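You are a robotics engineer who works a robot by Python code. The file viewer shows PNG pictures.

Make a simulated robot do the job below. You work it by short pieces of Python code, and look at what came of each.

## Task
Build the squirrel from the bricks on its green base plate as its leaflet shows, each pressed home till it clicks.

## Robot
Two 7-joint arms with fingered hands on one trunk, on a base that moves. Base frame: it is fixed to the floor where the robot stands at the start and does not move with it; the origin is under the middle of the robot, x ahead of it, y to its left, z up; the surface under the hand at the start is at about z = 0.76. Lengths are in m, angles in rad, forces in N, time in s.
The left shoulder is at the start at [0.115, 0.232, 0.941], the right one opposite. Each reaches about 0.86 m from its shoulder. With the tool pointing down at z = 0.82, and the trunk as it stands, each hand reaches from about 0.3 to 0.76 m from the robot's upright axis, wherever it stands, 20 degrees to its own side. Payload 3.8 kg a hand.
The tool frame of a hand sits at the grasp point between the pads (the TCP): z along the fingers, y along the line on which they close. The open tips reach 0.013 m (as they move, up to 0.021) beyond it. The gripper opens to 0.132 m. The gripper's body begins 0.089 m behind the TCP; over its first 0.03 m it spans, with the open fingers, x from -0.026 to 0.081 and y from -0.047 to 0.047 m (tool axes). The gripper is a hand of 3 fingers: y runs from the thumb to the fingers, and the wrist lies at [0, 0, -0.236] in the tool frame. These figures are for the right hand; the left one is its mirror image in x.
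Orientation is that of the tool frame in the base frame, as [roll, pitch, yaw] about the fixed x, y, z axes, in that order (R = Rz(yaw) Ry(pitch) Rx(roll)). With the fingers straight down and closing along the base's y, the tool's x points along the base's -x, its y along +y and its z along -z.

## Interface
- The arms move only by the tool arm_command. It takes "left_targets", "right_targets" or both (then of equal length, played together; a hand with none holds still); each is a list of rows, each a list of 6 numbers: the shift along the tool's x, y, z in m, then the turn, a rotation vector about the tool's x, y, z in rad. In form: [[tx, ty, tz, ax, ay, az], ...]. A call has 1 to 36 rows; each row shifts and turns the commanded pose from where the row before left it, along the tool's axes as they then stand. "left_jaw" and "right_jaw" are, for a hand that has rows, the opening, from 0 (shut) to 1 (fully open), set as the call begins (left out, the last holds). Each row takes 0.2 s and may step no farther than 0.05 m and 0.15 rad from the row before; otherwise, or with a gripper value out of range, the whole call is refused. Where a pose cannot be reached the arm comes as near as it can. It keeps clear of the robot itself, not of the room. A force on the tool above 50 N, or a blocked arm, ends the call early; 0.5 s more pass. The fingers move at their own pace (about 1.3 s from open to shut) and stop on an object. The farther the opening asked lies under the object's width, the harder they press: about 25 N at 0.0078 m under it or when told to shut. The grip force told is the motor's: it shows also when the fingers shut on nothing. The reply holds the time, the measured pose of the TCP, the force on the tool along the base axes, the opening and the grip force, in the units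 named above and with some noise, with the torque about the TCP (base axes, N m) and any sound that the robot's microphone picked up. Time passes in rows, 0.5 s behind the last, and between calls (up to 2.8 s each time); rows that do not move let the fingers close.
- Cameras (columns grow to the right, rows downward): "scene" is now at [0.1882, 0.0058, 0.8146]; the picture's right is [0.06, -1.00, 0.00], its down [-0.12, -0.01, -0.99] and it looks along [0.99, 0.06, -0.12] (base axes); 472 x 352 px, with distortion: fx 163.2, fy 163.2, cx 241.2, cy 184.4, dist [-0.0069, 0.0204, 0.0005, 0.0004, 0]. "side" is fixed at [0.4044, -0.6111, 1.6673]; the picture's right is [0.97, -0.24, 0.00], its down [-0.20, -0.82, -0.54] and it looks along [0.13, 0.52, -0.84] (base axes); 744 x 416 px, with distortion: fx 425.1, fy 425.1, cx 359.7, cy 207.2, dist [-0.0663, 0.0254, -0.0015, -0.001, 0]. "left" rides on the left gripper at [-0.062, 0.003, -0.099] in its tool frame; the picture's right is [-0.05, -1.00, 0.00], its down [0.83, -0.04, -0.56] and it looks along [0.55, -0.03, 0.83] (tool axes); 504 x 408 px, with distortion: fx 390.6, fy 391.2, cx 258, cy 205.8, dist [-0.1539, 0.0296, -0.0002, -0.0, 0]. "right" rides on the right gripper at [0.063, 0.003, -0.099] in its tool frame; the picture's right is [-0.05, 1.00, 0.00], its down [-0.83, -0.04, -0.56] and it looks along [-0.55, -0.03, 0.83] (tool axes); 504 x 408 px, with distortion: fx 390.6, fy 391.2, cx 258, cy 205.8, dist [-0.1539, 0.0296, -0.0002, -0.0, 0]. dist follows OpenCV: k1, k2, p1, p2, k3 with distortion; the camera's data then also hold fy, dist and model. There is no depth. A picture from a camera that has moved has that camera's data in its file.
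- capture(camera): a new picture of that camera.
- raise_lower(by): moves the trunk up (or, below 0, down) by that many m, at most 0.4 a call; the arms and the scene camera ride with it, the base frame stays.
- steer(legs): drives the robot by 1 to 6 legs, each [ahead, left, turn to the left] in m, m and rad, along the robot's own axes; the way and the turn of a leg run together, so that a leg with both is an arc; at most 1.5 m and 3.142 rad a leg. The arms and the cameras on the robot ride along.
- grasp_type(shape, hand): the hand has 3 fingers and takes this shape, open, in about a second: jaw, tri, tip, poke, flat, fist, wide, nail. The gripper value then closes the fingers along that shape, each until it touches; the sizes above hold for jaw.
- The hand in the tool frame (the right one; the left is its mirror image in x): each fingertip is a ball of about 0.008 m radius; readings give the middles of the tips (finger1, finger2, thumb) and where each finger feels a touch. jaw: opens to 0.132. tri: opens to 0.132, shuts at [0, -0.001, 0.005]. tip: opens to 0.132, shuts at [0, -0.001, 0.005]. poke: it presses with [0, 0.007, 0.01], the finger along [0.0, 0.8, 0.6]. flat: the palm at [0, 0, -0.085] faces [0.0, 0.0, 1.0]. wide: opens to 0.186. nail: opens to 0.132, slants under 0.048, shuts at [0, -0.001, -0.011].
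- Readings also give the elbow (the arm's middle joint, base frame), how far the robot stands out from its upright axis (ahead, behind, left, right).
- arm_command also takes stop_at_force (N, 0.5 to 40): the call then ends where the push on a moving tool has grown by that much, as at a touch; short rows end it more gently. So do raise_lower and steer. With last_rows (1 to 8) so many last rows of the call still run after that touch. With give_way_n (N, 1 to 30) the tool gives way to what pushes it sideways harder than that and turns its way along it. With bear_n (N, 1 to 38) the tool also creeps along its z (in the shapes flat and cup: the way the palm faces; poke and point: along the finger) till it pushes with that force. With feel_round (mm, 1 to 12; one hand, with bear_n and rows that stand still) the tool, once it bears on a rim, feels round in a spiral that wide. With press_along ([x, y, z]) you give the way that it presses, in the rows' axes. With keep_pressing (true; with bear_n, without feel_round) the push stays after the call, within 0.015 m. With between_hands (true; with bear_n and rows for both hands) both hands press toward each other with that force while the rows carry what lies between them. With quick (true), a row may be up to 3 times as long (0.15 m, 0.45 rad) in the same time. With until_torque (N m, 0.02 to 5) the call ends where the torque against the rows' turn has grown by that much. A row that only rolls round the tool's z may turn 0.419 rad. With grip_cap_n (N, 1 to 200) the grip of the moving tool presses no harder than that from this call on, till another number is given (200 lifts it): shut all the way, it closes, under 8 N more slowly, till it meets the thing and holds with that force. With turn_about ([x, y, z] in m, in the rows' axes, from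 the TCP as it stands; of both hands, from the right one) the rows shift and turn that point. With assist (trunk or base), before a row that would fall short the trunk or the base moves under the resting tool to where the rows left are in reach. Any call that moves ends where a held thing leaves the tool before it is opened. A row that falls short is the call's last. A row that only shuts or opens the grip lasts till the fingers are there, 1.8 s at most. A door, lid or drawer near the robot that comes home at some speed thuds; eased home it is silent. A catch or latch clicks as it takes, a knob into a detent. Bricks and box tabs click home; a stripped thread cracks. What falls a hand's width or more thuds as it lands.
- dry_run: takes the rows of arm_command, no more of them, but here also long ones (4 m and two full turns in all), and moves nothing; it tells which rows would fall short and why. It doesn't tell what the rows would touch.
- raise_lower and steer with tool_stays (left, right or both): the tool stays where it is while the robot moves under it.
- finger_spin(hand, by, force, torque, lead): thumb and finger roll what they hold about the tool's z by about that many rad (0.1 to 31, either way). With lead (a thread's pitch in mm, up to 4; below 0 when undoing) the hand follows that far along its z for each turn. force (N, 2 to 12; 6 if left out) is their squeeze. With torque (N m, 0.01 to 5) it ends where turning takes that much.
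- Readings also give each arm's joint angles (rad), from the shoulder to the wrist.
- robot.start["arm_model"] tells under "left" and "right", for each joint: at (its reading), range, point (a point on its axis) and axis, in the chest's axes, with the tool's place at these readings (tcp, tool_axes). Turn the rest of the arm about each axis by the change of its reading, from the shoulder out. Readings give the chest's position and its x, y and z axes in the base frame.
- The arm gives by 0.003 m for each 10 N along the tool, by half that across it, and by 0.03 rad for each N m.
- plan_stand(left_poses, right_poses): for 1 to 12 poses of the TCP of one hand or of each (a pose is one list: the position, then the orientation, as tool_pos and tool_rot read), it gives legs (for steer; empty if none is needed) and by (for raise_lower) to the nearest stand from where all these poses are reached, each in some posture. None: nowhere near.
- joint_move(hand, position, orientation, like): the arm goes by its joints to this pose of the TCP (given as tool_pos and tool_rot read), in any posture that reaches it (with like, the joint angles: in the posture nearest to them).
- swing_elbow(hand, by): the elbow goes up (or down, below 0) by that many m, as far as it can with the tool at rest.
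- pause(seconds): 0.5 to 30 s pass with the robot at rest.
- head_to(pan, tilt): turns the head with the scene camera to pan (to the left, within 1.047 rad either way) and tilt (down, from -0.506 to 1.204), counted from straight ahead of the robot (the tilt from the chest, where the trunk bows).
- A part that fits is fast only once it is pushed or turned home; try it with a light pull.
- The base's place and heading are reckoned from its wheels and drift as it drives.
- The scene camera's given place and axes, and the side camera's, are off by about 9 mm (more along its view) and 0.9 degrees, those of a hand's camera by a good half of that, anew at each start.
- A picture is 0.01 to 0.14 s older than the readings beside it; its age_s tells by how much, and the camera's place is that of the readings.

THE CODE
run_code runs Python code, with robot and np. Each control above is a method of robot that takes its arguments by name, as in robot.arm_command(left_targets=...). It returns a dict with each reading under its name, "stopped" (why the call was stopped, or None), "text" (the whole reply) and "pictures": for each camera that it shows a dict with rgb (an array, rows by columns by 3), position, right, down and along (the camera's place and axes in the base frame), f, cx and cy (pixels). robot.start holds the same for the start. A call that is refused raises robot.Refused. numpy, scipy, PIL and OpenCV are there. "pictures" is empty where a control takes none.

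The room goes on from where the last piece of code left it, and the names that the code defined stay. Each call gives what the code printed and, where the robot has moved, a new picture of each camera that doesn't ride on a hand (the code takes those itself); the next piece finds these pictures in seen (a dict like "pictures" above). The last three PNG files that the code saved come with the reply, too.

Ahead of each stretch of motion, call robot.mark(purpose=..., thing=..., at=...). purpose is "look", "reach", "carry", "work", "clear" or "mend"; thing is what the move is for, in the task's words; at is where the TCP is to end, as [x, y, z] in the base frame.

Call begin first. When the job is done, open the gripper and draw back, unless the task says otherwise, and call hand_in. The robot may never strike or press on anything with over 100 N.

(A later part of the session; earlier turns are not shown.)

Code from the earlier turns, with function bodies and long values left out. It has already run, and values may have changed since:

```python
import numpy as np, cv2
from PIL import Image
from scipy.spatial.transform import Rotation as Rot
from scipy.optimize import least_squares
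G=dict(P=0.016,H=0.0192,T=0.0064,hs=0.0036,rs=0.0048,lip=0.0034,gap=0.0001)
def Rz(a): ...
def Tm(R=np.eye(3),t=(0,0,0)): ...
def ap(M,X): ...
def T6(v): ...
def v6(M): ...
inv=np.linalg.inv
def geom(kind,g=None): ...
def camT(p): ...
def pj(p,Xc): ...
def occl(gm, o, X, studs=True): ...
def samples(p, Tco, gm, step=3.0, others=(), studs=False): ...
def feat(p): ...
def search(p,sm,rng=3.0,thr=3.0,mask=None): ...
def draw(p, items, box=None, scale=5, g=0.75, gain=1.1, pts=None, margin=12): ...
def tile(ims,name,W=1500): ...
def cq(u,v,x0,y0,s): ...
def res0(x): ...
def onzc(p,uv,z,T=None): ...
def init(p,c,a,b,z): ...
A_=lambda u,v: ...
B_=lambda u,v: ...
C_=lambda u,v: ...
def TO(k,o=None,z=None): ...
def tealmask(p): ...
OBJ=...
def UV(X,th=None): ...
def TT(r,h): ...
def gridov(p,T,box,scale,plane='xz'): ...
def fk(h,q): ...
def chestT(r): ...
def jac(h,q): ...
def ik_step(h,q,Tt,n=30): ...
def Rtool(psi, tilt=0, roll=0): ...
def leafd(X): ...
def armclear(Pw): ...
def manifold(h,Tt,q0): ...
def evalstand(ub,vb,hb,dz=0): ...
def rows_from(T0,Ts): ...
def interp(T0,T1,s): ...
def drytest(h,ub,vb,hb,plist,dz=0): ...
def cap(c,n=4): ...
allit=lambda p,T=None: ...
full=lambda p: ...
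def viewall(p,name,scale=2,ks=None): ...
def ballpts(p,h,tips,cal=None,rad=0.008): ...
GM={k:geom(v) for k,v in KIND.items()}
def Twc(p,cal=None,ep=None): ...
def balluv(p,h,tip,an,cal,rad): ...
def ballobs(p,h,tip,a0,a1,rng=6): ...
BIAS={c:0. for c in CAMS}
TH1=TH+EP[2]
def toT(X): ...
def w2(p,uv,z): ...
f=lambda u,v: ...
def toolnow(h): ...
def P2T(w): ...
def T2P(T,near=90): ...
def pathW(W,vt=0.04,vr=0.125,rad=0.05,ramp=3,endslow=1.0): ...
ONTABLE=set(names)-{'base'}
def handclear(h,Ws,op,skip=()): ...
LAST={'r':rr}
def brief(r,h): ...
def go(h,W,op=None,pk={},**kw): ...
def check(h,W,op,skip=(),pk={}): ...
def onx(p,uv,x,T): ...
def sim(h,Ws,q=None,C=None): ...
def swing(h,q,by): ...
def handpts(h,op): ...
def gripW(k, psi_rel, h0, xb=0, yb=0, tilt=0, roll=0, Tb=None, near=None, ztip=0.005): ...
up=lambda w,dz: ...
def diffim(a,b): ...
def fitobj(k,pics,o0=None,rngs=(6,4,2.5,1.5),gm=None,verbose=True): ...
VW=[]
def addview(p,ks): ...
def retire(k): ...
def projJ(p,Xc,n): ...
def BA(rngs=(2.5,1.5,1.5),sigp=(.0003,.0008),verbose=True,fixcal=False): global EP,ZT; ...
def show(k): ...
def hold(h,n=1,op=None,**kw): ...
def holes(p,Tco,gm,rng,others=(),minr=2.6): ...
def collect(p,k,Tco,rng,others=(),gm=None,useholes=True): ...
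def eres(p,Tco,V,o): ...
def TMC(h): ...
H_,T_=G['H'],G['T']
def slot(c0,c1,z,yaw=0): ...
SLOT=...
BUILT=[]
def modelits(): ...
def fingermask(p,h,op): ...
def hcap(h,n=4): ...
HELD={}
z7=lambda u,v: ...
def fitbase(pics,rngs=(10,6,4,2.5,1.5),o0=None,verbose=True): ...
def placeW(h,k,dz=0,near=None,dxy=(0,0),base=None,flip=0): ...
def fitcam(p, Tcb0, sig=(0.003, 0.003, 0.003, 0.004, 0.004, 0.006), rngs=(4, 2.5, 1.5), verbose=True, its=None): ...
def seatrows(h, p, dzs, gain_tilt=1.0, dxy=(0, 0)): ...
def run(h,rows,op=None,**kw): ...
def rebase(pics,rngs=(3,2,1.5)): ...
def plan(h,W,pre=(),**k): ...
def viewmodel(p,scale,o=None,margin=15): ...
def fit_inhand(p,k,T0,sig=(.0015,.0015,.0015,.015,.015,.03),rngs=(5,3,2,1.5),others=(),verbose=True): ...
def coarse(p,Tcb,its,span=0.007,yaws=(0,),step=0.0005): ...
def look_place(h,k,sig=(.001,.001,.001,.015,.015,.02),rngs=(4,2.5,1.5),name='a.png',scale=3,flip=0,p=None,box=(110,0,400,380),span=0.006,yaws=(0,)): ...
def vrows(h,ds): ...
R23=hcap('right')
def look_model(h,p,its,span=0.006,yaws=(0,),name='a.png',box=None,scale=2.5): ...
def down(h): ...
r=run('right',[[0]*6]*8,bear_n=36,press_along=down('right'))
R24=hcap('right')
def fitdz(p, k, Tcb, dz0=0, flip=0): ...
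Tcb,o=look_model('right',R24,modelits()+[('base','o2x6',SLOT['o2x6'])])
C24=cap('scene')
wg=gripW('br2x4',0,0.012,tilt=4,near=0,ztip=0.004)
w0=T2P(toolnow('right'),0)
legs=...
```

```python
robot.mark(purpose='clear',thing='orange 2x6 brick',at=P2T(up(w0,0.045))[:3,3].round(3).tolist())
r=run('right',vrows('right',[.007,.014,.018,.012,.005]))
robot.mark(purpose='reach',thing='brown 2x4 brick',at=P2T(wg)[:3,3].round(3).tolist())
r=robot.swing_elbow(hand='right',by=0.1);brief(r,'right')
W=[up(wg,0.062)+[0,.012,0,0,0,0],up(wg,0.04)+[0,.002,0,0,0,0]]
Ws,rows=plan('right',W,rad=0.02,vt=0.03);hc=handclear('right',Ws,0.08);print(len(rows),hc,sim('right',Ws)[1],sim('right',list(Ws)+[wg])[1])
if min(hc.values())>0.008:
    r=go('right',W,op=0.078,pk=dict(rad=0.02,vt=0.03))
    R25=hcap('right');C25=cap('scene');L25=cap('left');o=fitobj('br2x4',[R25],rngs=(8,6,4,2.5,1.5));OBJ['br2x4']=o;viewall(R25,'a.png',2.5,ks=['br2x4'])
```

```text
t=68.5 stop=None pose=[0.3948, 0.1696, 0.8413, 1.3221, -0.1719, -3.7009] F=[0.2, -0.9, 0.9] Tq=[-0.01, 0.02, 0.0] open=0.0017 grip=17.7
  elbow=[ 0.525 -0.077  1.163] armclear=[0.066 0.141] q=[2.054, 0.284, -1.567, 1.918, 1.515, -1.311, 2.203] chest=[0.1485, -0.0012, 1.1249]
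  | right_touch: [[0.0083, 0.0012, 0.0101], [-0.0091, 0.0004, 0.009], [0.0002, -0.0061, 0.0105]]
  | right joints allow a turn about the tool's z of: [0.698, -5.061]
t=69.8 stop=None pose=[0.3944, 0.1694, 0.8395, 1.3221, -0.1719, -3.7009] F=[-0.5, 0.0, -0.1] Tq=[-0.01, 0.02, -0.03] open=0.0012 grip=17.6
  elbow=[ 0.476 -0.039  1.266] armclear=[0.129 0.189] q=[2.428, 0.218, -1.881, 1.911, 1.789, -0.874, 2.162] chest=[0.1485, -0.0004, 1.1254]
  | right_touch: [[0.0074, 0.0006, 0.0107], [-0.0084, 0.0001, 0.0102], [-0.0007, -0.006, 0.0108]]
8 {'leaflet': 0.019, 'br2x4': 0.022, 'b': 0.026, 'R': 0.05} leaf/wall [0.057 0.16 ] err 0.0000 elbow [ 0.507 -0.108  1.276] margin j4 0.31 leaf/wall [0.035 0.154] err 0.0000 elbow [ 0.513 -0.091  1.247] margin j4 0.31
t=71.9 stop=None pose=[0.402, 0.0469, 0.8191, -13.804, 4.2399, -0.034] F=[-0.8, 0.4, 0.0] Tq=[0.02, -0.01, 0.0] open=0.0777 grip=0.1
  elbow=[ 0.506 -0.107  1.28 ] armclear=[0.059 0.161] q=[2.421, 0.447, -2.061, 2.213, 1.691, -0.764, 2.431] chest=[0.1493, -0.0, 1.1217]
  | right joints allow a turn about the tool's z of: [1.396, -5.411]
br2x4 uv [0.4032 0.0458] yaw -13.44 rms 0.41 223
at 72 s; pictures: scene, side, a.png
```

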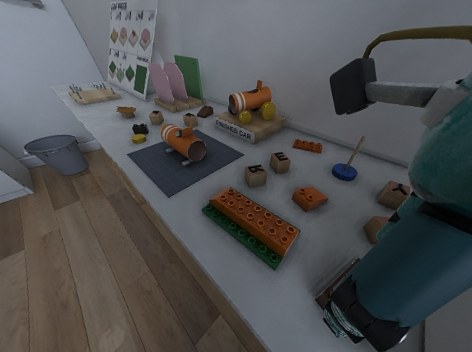

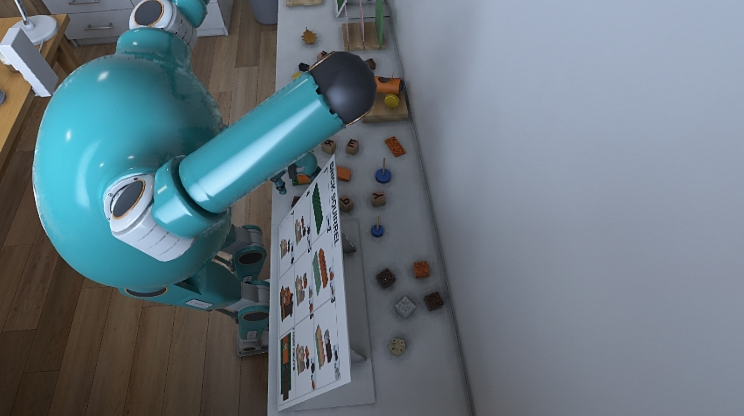

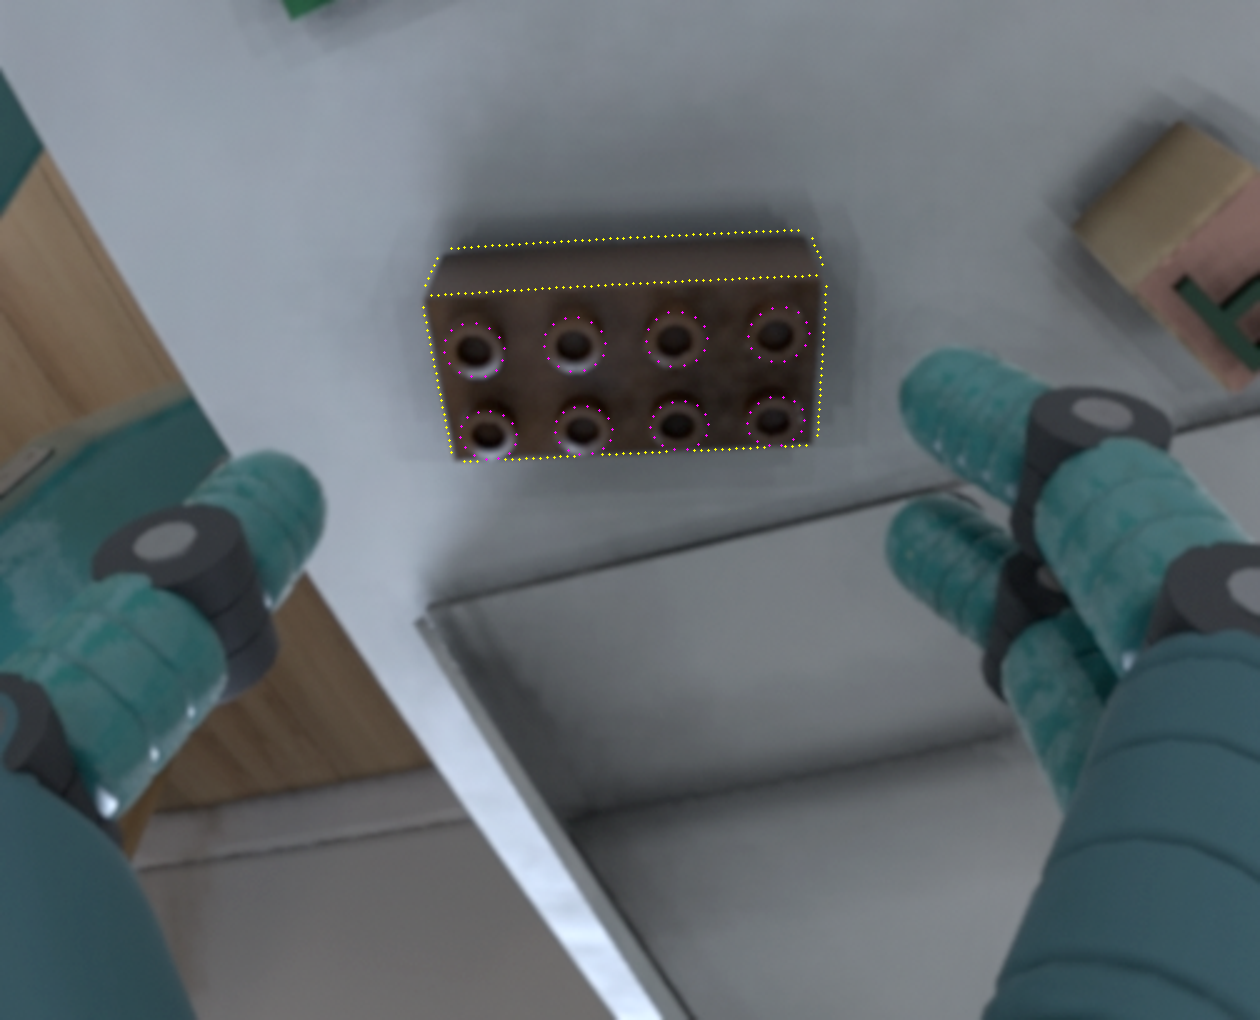

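```python
def brick_rel(h,p,k,span=0.004,name=None,sig=(.0015,.0015,.0015,.004,.004,.02)):
    its=[(k,k,np.eye(4))];T1,d=coarse(p,inv(Twc(p))@TO(k),its,span);Tcb=fitcam(p,T1,rngs=(3,3,2,1.5),sig=sig,its=its)
    print('tips in brick',(ap(inv(TMC(h)@Tcb),LAST['r'][h+'_fingertips'])*1000).round(1).tolist())
    if name: Image.fromarray(draw(p,[(GM[k],Tcb)],box=full(p),scale=2)).save(name)
    return Tcb
rebase([C25,L25],rngs=(4,3,2,1.5));addview(C25,modelits());addview(L25,modelits());addview(R25,['br2x4'])
Tcb=brick_rel('right',R25,'br2x4')
wg=gripW('br2x4',0,0.014,tilt=4,roll=-1,near=0,ztip=0.004,Tb=Twc(R25)@Tcb);print(wg.round(4),handclear('right',[wg],0.078,('br2x4',)))
r=go('right',[up(wg,0.02),wg],pk=dict(vt=0.02,endslow=1.3))
R26=hcap('right');Tcb=brick_rel('right',R26,'br2x4',name='a.png')
```

```text
base from ['scene', 'left'] [0.3971 0.1816] 93.56 rms 0.38 378
cam fit [ 0.1 -0.7  2.3 -0.5  0.1  1.1] rms 0.14 331 sd [0.59 0.59 0.34 3.53 3.45 3.25]
tips in brick [[45.2, 12.8, 52.7], [44.9, -10.9, 54.8], [-49.8, 1.2, 54.9]]
[  0.4025   0.0447   0.7758 -13.4875   4.0286  -1.0429] {'b': 0.012, 'leaflet': 0.015, 'oslope3': 0.067, 'Y': 0.094}
t=73.4 stop=None pose=[0.4022, 0.045, 0.7768, -13.4029, 4.068, -1.2372] F=[0.5, 0.0, 0.5] Tq=[0.0, 0.02, -0.01] open=0.0777 grip=0.2
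  elbow=[ 0.508 -0.084  1.252] armclear=[0.039 0.159] q=[2.321, 0.347, -2.143, 2.157, 1.527, -0.71, 2.538] chest=[0.146, -0.0013, 1.1299]
  | right joints allow a turn about the tool's z of: [0.349, -5.411]
cam fit [ 0.3 -0.  -1.6 -1.  -1.2  2. ] rms 0.18 318 sd [0.5  0.47 0.23 3.44 3.67 2.8 ]
tips in brick [[47.9, 11.2, 10.7], [47.7, -12.5, 12.8], [-47.1, -1.2, 10.9]]
at 73 s; pictures: scene, side, a.png
```

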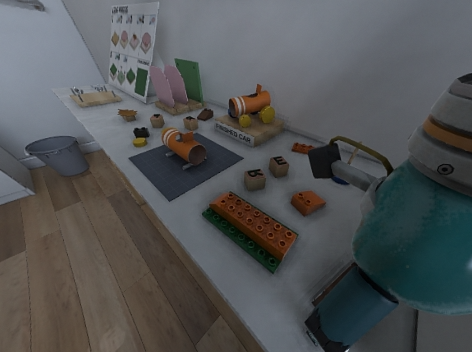

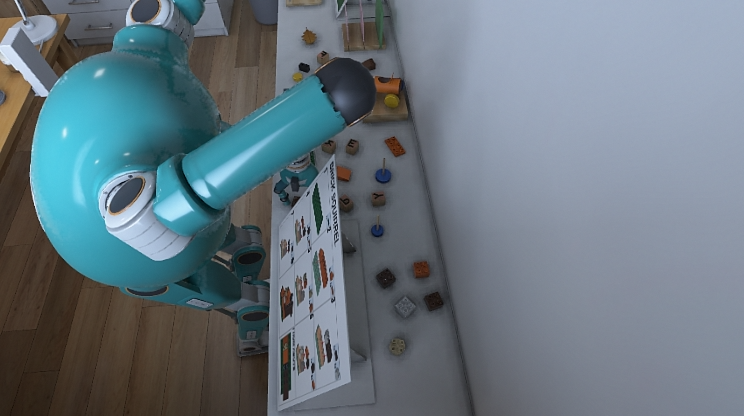

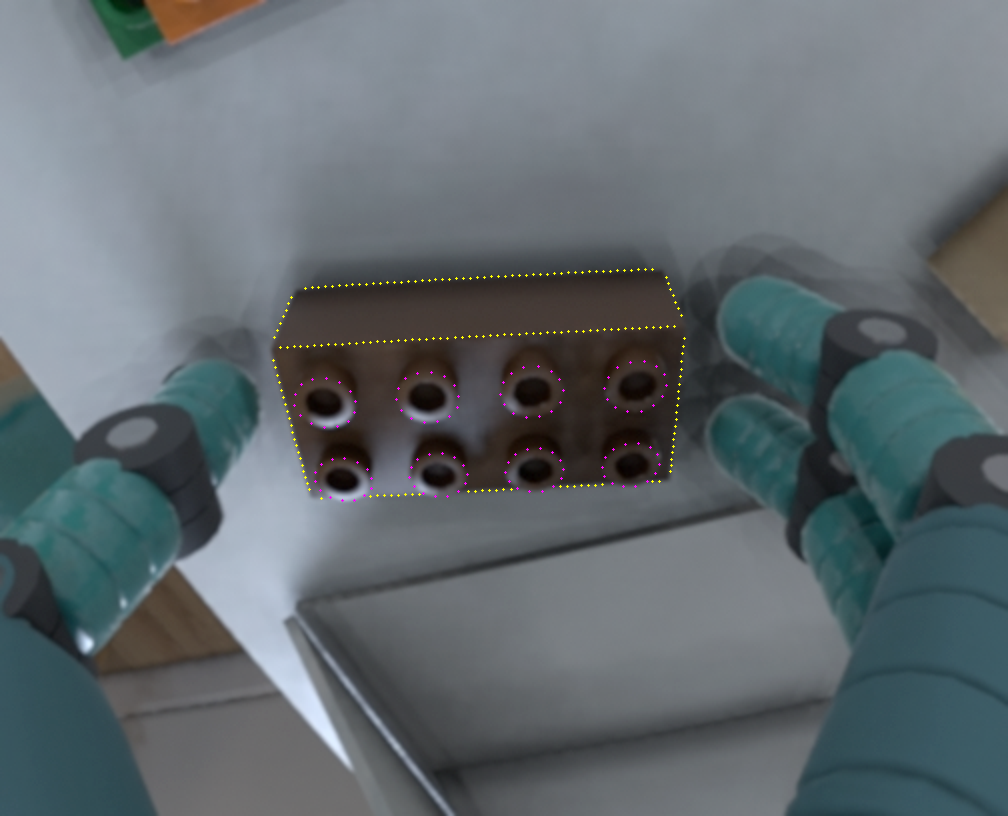

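```python
addview(R26,['br2x4'])
r=run('right',vrows('right',[.0022]))
r=hold('right',1,op=0.0)
R27=hcap('right');T1,d=coarse(R27,Tcb,[('x','br2x4',np.eye(4))],0.004)
HELD['right']=fit_inhand(R27,'br2x4',T1,sig=(.002,.002,.002,.02,.02,.05),rngs=(6,4,2.5,1.5));print('tips in brick',ap(inv(TMC('right')@HELD['right']),r['right_fingertips']).round(4))
Image.fromarray(draw(R27,[(GM['br2x4'],HELD['right'])],scale=4)).save('a.png')
ONTABLE.discard('br2x4')
wp=placeW('right','br2x4',near=90);print(wp.round(4),handclear('right',[wp],0.06))
w0=T2P(toolnow('right'),0)
W=[up(w0,0.06)+[0,.012,0,0,0,0],np.r_[.40,.10,.85,5,4,-1],up(wp,0.05),up(wp,0.025)]
Ws,rows=plan('right',W,rad=0.025);print(len(rows),handclear('right',Ws,0.06),sim('right',Ws)[1])
```

```text
t=74.0 stop=None pose=[0.4044, 0.0443, 0.7775, -13.4029, 4.0107, -1.2372] F=[0.5, 0.1, -0.4] Tq=[0.0, 0.01, -0.01] open=0.0777 grip=0.1
  elbow=[ 0.508 -0.086  1.249] armclear=[0.04  0.159] q=[2.325, 0.351, -2.142, 2.159, 1.531, -0.712, 2.532] chest=[0.1458, -0.0013, 1.1299]
  | right joints allow a turn about the tool's z of: [0.349, -5.411]
t=75.3 stop=None pose=[0.4044, 0.0442, 0.7776, -13.4029, 4.0107, -1.2372] F=[-0.8, 0.3, 0.2] Tq=[0.01, 0.0, -0.01] open=0.0579 grip=24.6
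  elbow=[ 0.508 -0.086  1.249] armclear=[0.039 0.159] q=[2.325, 0.353, -2.142, 2.159, 1.532, -0.712, 2.532] chest=[0.1458, -0.0013, 1.1299]
  | left_mean force: [0.12, -0.26, -0.01]
  | right_mean force: [0.05, 0.03, 0.02]
  | right_touch: [[0.0112, 0.031, 0.0057], [-0.0121, 0.0314, 0.0049], [0.0001, -0.0327, 0.0048]]
  | right joints allow a turn about the tool's z of: [0.349, -5.411]
in hand br2x4 shift mm [-0.62 -1.14 -2.12] turn deg [-0.26  0.04  0.04] rms 0.17 303
tips in brick [[ 0.0385  0.0113  0.0129]
 [ 0.0382 -0.0131  0.0147]
 [-0.0362 -0.0001  0.0125]]
[ 0.3994  0.151   0.8034 93.5819  3.6579 -1.18  ] {'R': 0.042, 'oslope3': 0.063, 'b': 0.091, 'leaflet': 0.095}
20 {'leaflet': 0.016, 'b': 0.019, 'R': 0.052, 'oslope3': 0.062} leaf/wall [0.043 0.16 ] err 0.0000 elbow [ 0.501 -0.064  1.244] margin j4 0.34
at 75 s; pictures: scene, side, a.png
```

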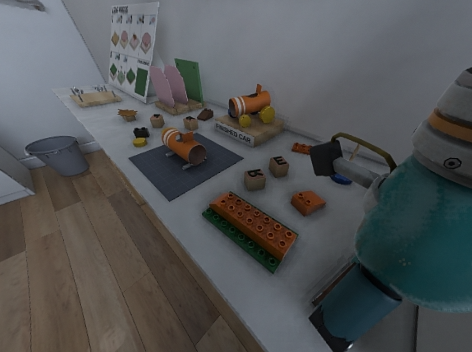

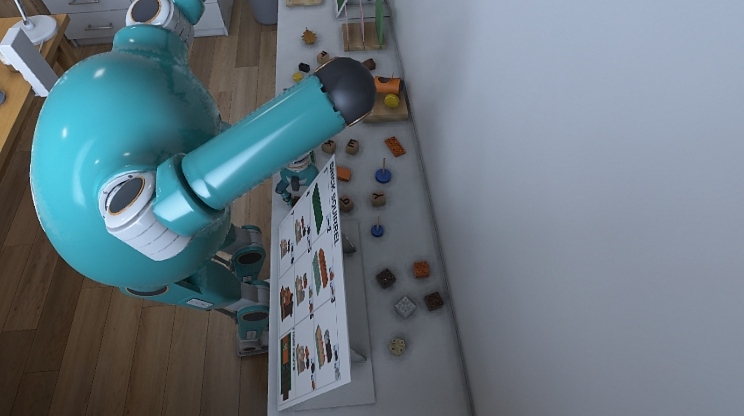

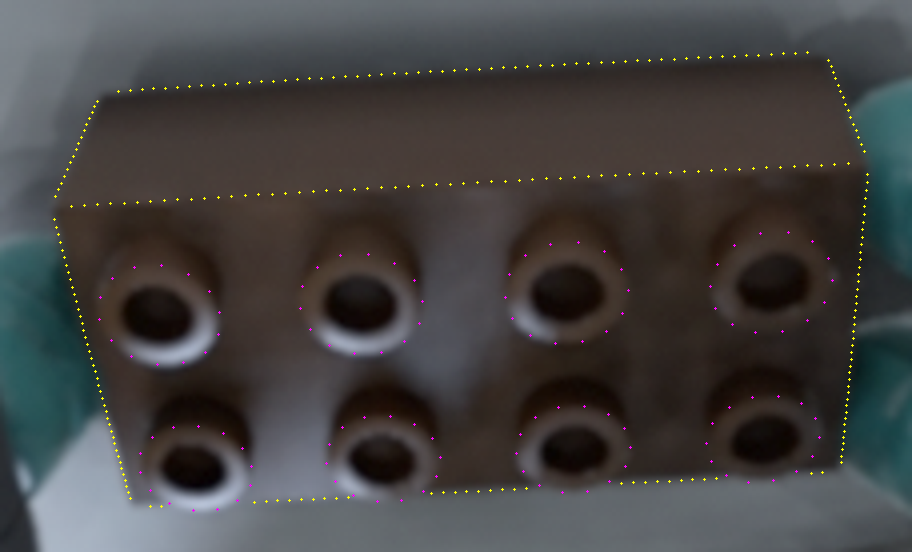

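```python
print('head cam',toT(C25['position']).round(3),'chest',toT(r['chest position']).round(3))
W=[up(w0,0.055)+[0,.012,0,0,0,0],np.r_[.402,.10,.84,5,4,-1],up(wp,0.032),up(wp,0.018)]
Ws,rows=plan('right',W,rad=0.02);d=robot.dry_run(right_targets=rows)['text'].split('\n')[0];print(len(rows),d)
P=handpts('right',0.06);print('min dist to head cam',min((np.linalg.norm(ap(P2T(w),P[:,:3])-C25['position'],axis=1)-P[:,3]).min() for w in Ws))
print('min dist to chest point',min((np.linalg.norm(ap(P2T(w),P[:,:3])-r['chest position'],axis=1)-P[:,3]).min() for w in Ws))
if d.startswith('every'):
    robot.mark(purpose='carry',thing='brown 2x4 brick',at=P2T(wp)[:3,3].round(3).tolist())
    r=go('right',W,pk=dict(rad=0.02))
    R28=look_place('right','br2x4',box=(0,0,504,330),scale=2.8)
```

```text
head cam [0.29  0.097 0.955] chest [0.144 0.021 1.13 ]
20 every row is in reach
min dist to head cam 0.03136447280261897
min dist to chest point 0.23407451380573505
t=79.7 stop=None pose=[0.3984, 0.1505, 0.8206, 93.7402, 3.7242, -1.2372] F=[-0.3, -0.5, -0.4] Tq=[0.02, 0.04, 0.03] open=0.0574 grip=25.1
  elbow=[ 0.501 -0.059  1.24 ] armclear=[0.095 0.166] q=[2.302, 0.278, -1.868, 1.977, 1.618, -0.915, 0.63] chest=[0.1465, -0.002, 1.129]
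  | right_touch: [[0.012, 0.0316, 0.0051], [-0.0123, 0.032, 0.0053], [-0.0007, -0.0316, 0.0041]]
  | right joints allow a turn about the tool's z of: [3.142, -3.491]
in hand br2x4 shift mm [0.77 0.11 0.62] turn deg [0.19 0.08 0.03] rms 0.2 288
coarse [-5.  0.  0.]
cam fit [ -2.2  -1.8  -0.8 -10.7  11.5   4.9] rms 0.22 485 sd [0.87 1.06 0.4  6.49 4.61 1.88]
OFF SEAT mm [ 5.45  0.87 18.52] deg [0.83 0.69 0.01]
at 80 s; pictures: scene, side, a.png
```

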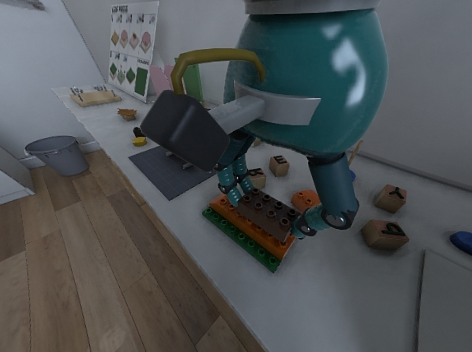

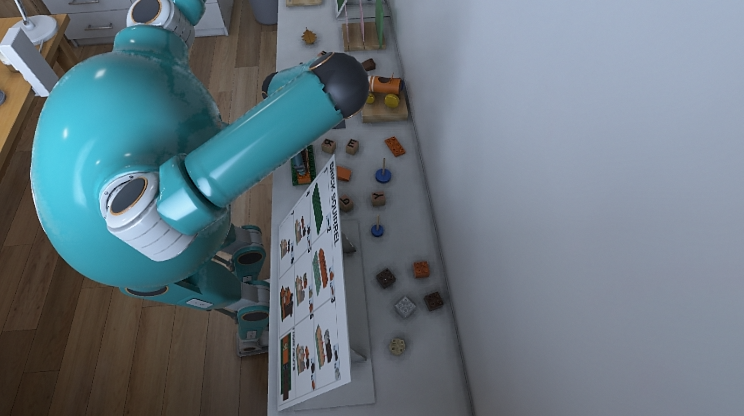

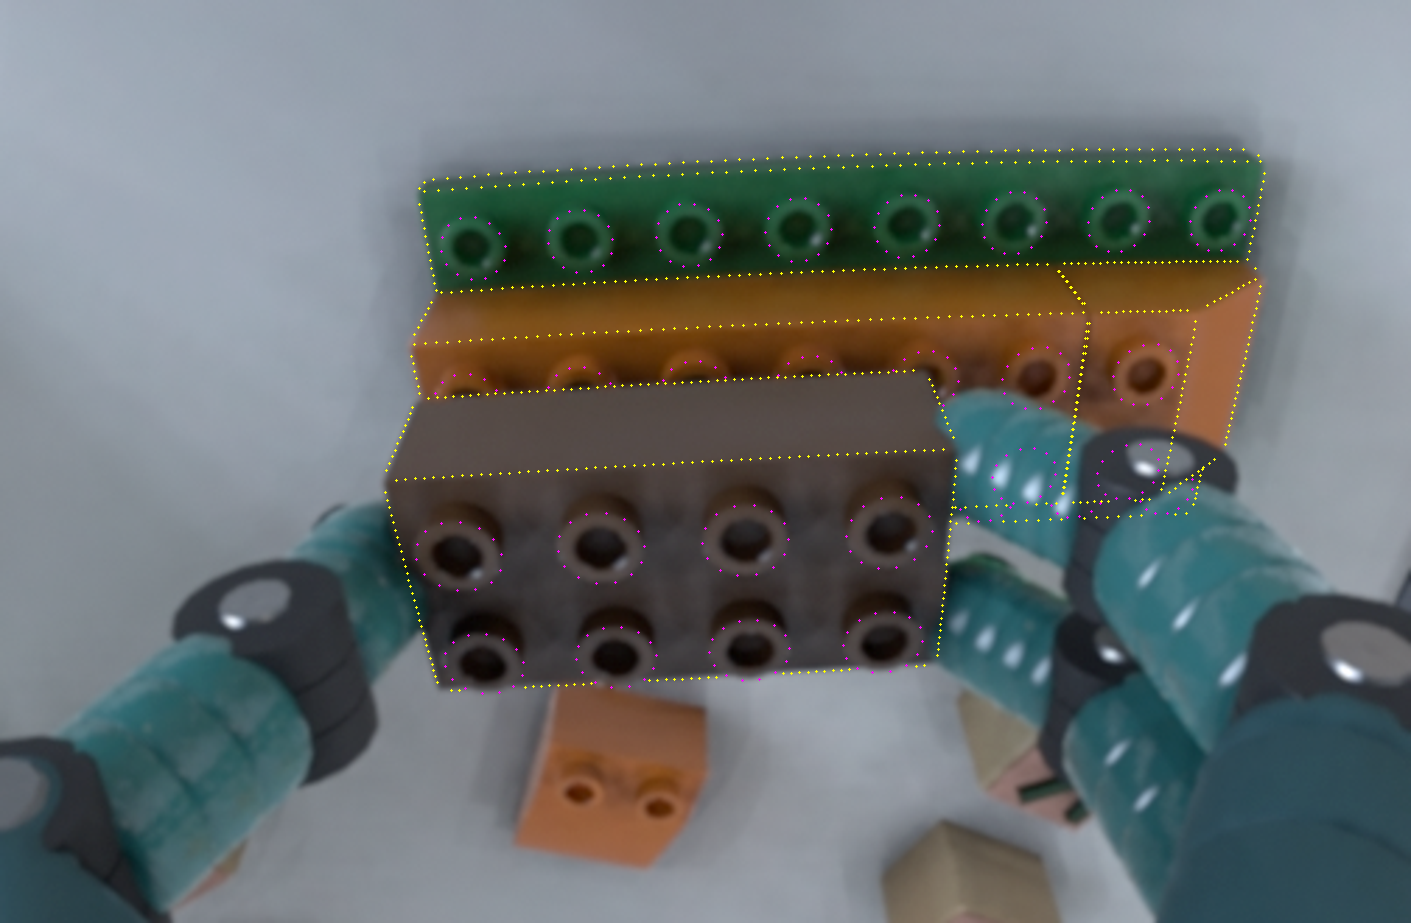

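```python
def setbase(p):
    Tw=Twc(p)@p['Tcb'];retire('base');OBJ['base']=np.r_[Tw[:2,3],np.arctan2(Tw[1,0],Tw[0,0])];show('base')
print('earlier pictures:');fitbase([C25,L25],o0=OBJ['base']+np.r_[Rz(TH1)[:2,:2]@[0,-.005],0],rngs=(3,2,1.5))
VW[:]=[v for v in VW if v[0] is not C25 and v[0] is not L25]
setbase(R28)
rows,dn,_=seatrows('right',R28,[(0.016,.35),(0.012,.8),(0.008,1),(0.0062,1)],gain_tilt=0.6)
r=run('right',rows)
R29=look_place('right','br2x4',box=(0,0,504,330),scale=2.8,span=0.004)
```

```text
earlier pictures:
base from ['scene', 'left'] [0.3974 0.1772] 93.61 rms 0.39 423
base [0.3972 0.1766] 93.71
t=80.9 stop=None pose=[0.4017, 0.1459, 0.8097, 93.511, 3.9534, -1.4091] F=[0.4, 0.5, -0.7] Tq=[-0.02, 0.01, -0.01] open=0.0574 grip=25.2
  elbow=[ 0.5   -0.061  1.237] armclear=[0.088 0.165] q=[2.281, 0.269, -1.904, 1.984, 1.564, -0.883, 0.66] chest=[0.1458, -0.0001, 1.1311]
  | right_touch: [[0.012, 0.0323, 0.0044], [-0.0122, 0.0315, 0.0046], [-0.0006, -0.0318, 0.004]]
  | right joints allow a turn about the tool's z of: [2.269, -3.665]
in hand br2x4 shift mm [0.02 0.06 0.07] turn deg [-0.01 -0.03  0.09] rms 0.2 268
coarse [ 0.5 -0.5  0. ]
cam fit [-2.3 -1.2 -0.3 -7.2 11.6  6.4] rms 0.24 490 sd [0.79 0.97 0.38 6.34 4.47 1.82]
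OFF SEAT mm [-1.05 -1.32  5.78] deg [ 0.27  0.38 -0.06]
at 81 s; pictures: scene, side, a.png
```

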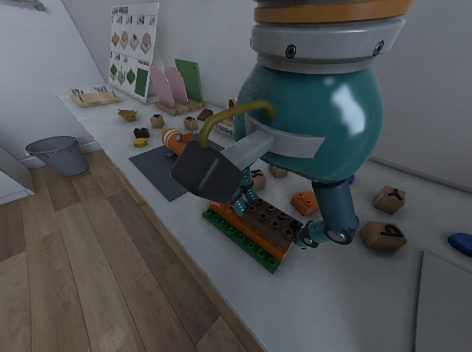

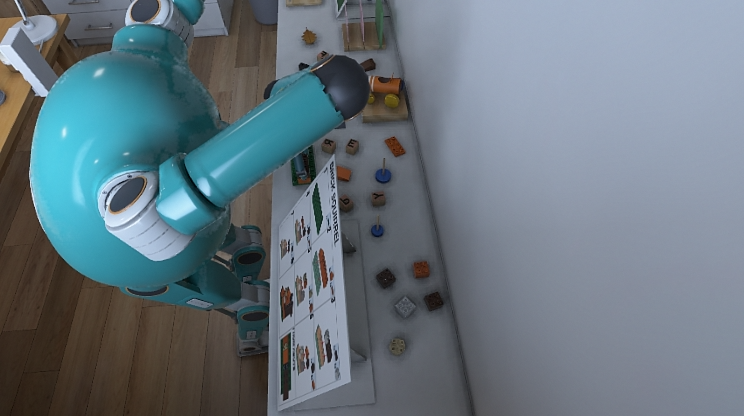

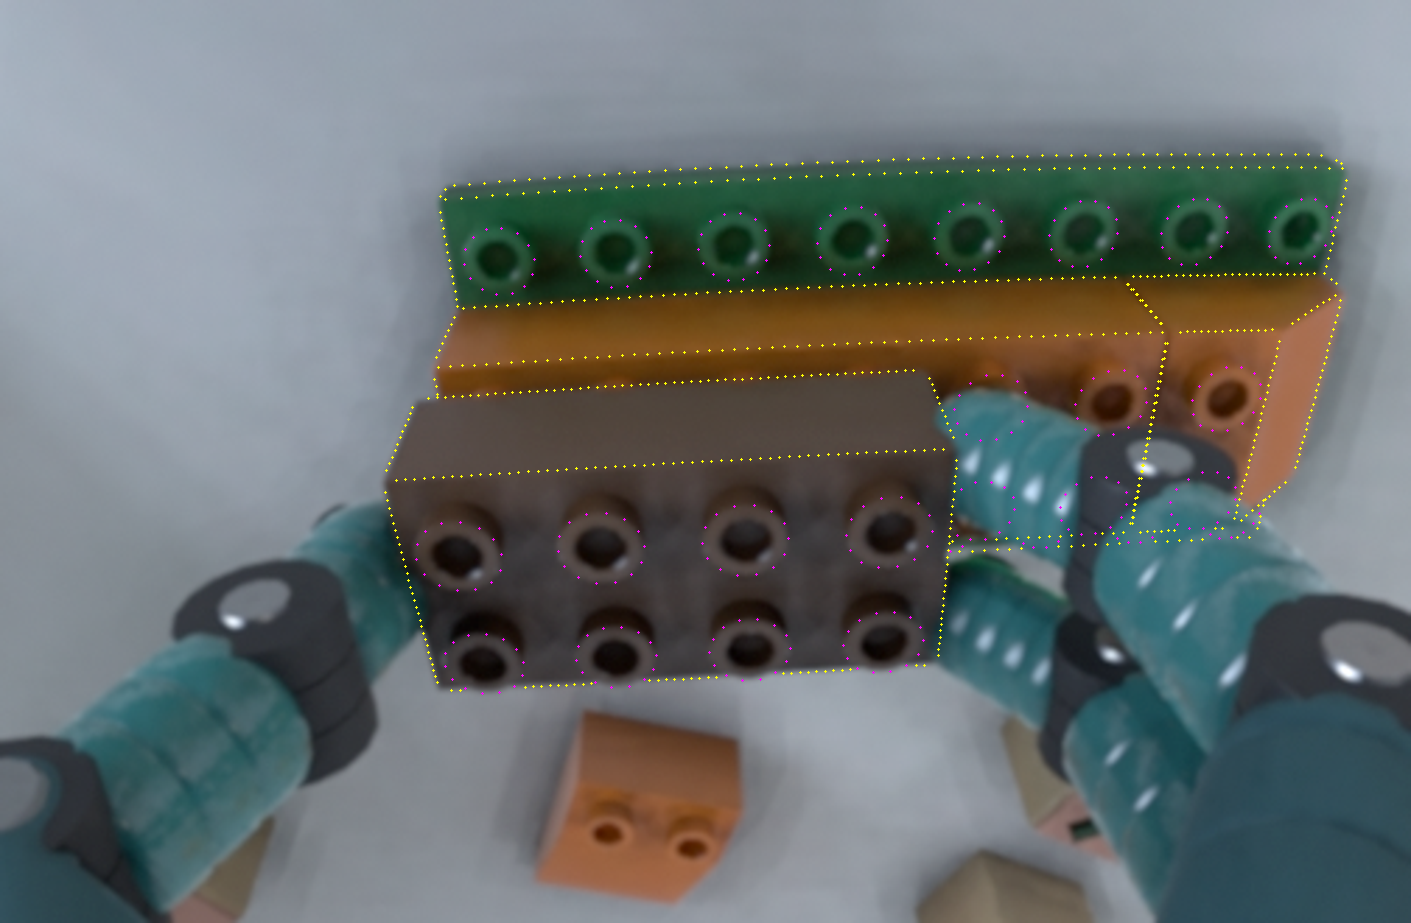

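```python
def align(h,k,p,dz=0.0052,tol=0.0006,n=3,bias=(0,0),**kw):
    for i in range(n):
        if np.hypot(p['e'][0]-bias[0],p['e'][1]-bias[1])<tol and abs(p['e'][5])<0.015 and p['e'][2]<dz+0.003: return p,True
        rows,dn,_=seatrows(h,p,[(dz,1)],gain_tilt=0.3,dxy=bias)
        r=robot.arm_command(**{h+'_targets':[[float(x) for x in q] for q in rows]});LAST['r']=r;print('   F',r[h+'_force'],r['stopped'])
        p=look_place(h,k,span=0.003,**kw)
    return p,np.hypot(p['e'][0]-bias[0],p['e'][1]-bias[1])<tol*1.4
robot.mark(purpose='work',thing='brown 2x4 brick',at=P2T(placeW('right','br2x4',near=90))[:3,3].round(3).tolist())
R30,ok=align('right','br2x4',R29,dz=0.0055,box=(0,0,504,330),scale=2.8,name=None)
if ok:
    r=run('right',[[0]*6]*7,bear_n=26,press_along=down('right'))
    R31=look_place('right','br2x4',sig=(.002,.002,.002,.03,.03,.03),rngs=(8,5,3,2,1.5),box=(0,0,504,330),scale=2.8)
    print('tips in brick',ap(inv(TMC('right')@HELD['right']),r['right_fingertips']).round(4))
```

```text
F [-0.3, 0.7, -0.2] None
in hand br2x4 shift mm [0.01 0.04 0.04] turn deg [ 0.02 -0.01 -0.02] rms 0.19 270
coarse [-1.  1.  0.]
cam fit [-1.5 -1.  -0.  -4.7  9.1  6.1] rms 0.24 486 sd [0.8  0.88 0.37 5.79 4.53 1.82]
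OFF SEAT mm [-0.07 -0.68  5.58] deg [ 0.14  0.33 -0.1 ]
   F [0.3, 0.1, -1.5] None
in hand br2x4 shift mm [0.02 0.04 0.06] turn deg [ 0.07 -0.02 -0.  ] rms 0.18 273
coarse [ 2. -1.  0.]
cam fit [-2.4 -0.9 -0.2 -4.8 12.5  6.6] rms 0.24 505 sd [0.83 0.84 0.37 5.57 4.73 1.82]
OFF SEAT mm [1.01 0.44 5.02] deg [-0.3   0.13 -0.1 ]
   F [-0.6, 0.4, -0.8] None
in hand br2x4 shift mm [-0.01  0.   -0.  ] turn deg [-0.   -0.02  0.02] rms 0.18 272
coarse [-0.5 -0.5  0. ]
cam fit [-2.  -0.1 -1.3 -2.9 10.5  5.4] rms 0.25 501 sd [0.84 0.74 0.36 4.91 4.75 1.83]
OFF SEAT mm [0.57 0.47 5.27] deg [-0.31 -0.07 -0.02]
t=84.0 stop=None pose=[0.399, 0.1449, 0.8022, 93.7402, 4.2399, -2.3258] F=[0.5, -2.9, 25.5] Tq=[0.1, 0.05, -0.12] open=0.0576 grip=24.9
  elbow=[ 0.499 -0.06   1.232] armclear=[0.082 0.165] q=[2.265, 0.26, -1.915, 1.984, 1.525, -0.873, 0.686] chest=[0.1446, -0.0008, 1.1304]
  | left_mean force: [-0.22, -0.03, -0.09]
  | right_mean force: [-0.41, -2.54, 17.34]
  | right_touch: [[0.012, 0.0322, 0.0076], [-0.0111, 0.0316, 0.0049], [0.0, -0.0337, 0.0035]]
  | right joints allow a turn about the tool's z of: [2.269, -3.665]
in hand br2x4 shift mm [-0.68  0.28  1.75] turn deg [ 1.12 -0.32  0.21] rms 0.23 264
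coarse [0. 0. 0.]
cam fit [-2.4 -0.3 -0.7 -1.2 12.5  8.9] rms 0.26 482 sd [0.78 0.66 0.33 4.5  4.56 1.78]
OFF SEAT mm [0.45 0.28 0.89] deg [ 0.86 -0.66  0.3 ]
tips in brick [[ 0.0369  0.0103  0.0104]
 [ 0.0366 -0.0132  0.0122]
 [-0.0363 -0.0005  0.0102]]
at 84 s; pictures: scene, side, a.png
```

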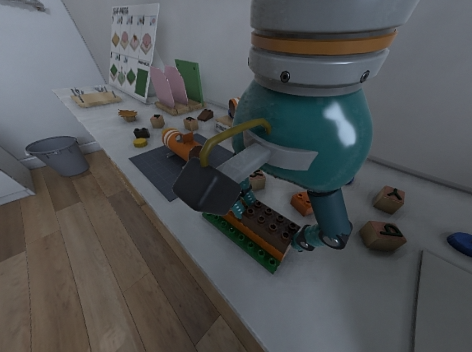

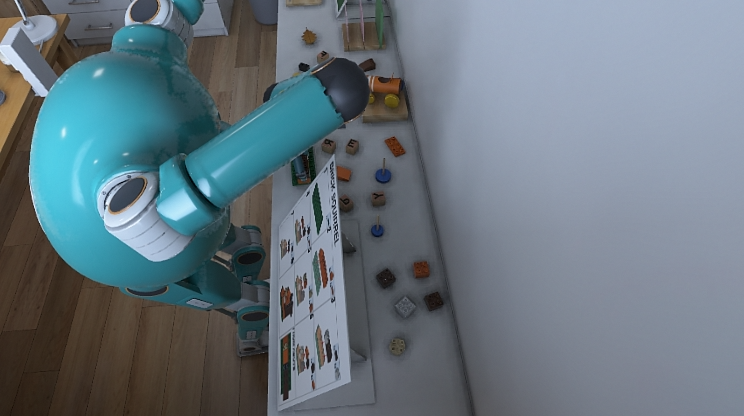

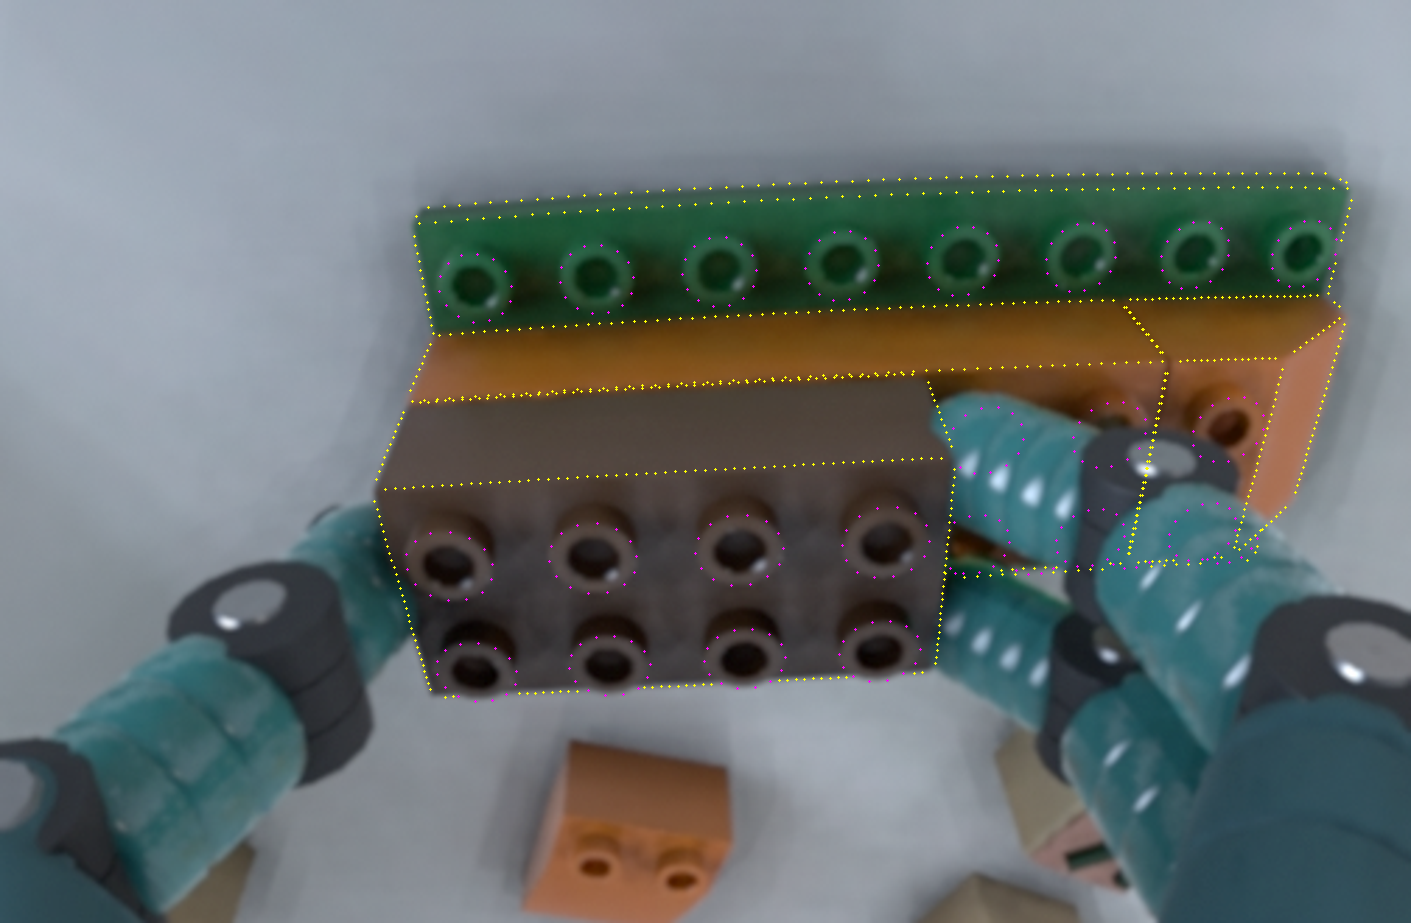

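```python
r=run('right',[[0]*6]*4,bear_n=37,press_along=down('right'))
R32=look_place('right','br2x4',sig=(.002,.002,.002,.03,.03,.03),rngs=(5,3,2,1.5),box=(0,0,504,330),scale=2.8,span=0.003)
```

```text
t=85.2 stop=None pose=[0.3992, 0.1457, 0.8006, 93.6256, 4.3545, -2.6696] F=[-0.2, -5.0, 34.7] Tq=[0.22, 0.04, -0.19] open=0.058 grip=24.6
  elbow=[ 0.505 -0.062  1.229] armclear=[0.081 0.165] q=[2.262, 0.26, -1.915, 1.984, 1.515, -0.869, 0.691] chest=[0.1442, -0.0012, 1.1304]
  | left_mean force: [0.04, 0.25, -0.03]
  | right_mean force: [-0.34, -4.53, 34.0]
  | right_touch: [[0.0122, 0.0332, 0.009], [-0.0109, 0.0302, 0.0039], [-0.0007, -0.0332, 0.0041]]
  | right joints allow a turn about the tool's z of: [2.269, -3.665]
in hand br2x4 shift mm [-0.58 -0.09  0.63] turn deg [-0.73  0.42 -0.04] rms 0.24 274
coarse [0.5 0.  0. ]
cam fit [-1.7 -0.3 -0.2 -0.8  8.9  8.6] rms 0.26 483 sd [0.77 0.63 0.32 4.39 4.52 1.74]
OFF SEAT mm [ 0.33 -0.03  0.42] deg [ 0.12 -0.71  0.24]
at 85 s; pictures: scene, side, a.png
```

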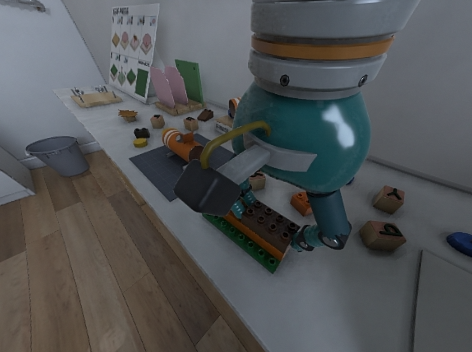

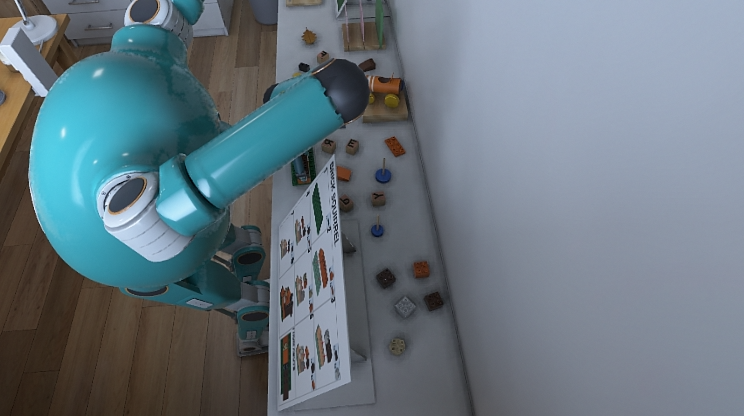

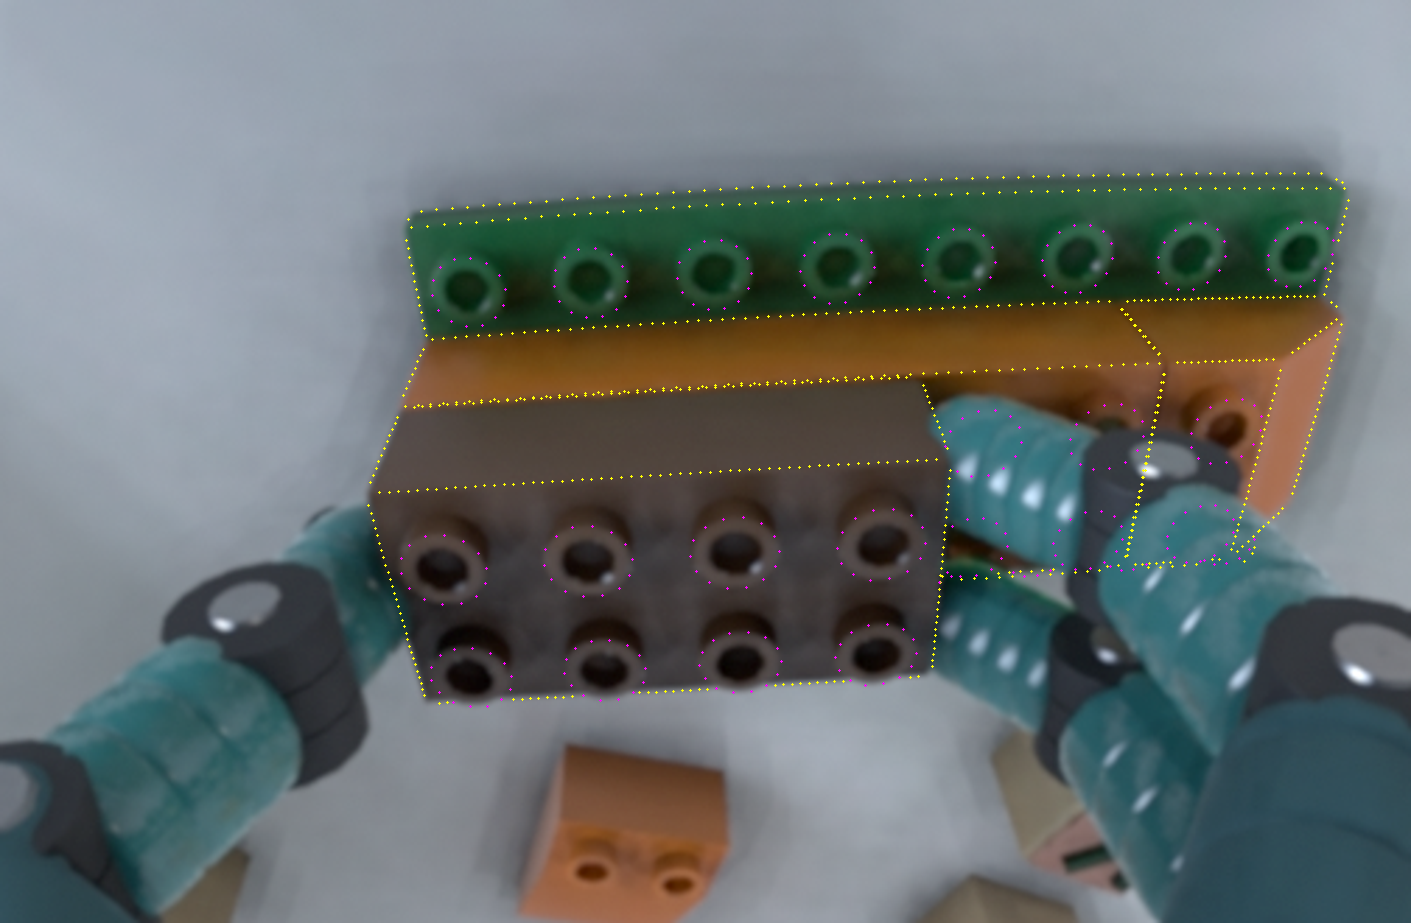

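```python
r=run('right',vrows('right',[.0055,.0045]))
r=run('right',vrows('right',[.002,.009,.011,.005]),op=0.07)
R33=hcap('right');Tcb,o=look_model('right',R33,modelits()+[('base','br2x4',SLOT['br2x4'])],name=None);fitdz(R33,'br2x4',Tcb)
print('tips in plate',(ap(inv(TMC('right')@Tcb),r['right_fingertips'])*1000).round(1).tolist(),'stud tops',(T_+2*H_+G['hs'])*1000)
```

```text
t=86.0 stop=None pose=[0.3995, 0.1456, 0.8023, 93.4537, 4.2972, -2.3258] F=[0.1, -1.6, 11.5] Tq=[0.1, 0.04, -0.03] open=0.0576 grip=25.1
  elbow=[ 0.501 -0.06   1.228] armclear=[0.083 0.164] q=[2.264, 0.26, -1.909, 1.988, 1.52, -0.878, 0.695] chest=[0.1456, 0.0002, 1.1306]
  | right_touch: [[0.0111, 0.0319, 0.005], [-0.0116, 0.0304, 0.0041], [-0.0001, -0.0336, 0.0033]]
  | right joints allow a turn about the tool's z of: [2.269, -3.665]
t=87.3 stop=None pose=[0.4005, 0.1446, 0.8231, 93.6829, 4.4118, -1.9247] F=[0.2, -0.9, 0.6] Tq=[0.03, -0.01, -0.01] open=0.0694 grip=0.1
  elbow=[ 0.501 -0.067  1.244] armclear=[0.095 0.165] q=[2.293, 0.293, -1.871, 2.005, 1.576, -0.909, 0.656] chest=[0.1456, 0.0004, 1.1307]
  | right joints allow a turn about the tool's z of: [3.142, -3.665]
coarse [-1.   0.5  0. ]
cam fit [-1.6  0.4  0.3  3.8  8.1  5. ] rms 0.25 806 sd [0.41 0.47 0.22 3.01 2.44 1.1 ]
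base [0.3966 0.1757] 93.77
br2x4 proud by mm 0.41 +- 0.22 tilt deg [-0.5  -0.44]
tips in plate [[12.8, 10.6, 58.3], [12.7, -13.7, 60.4], [-74.1, -1.6, 58.1]] stud tops 49.099999999999994
at 87 s; pictures: scene, side
```

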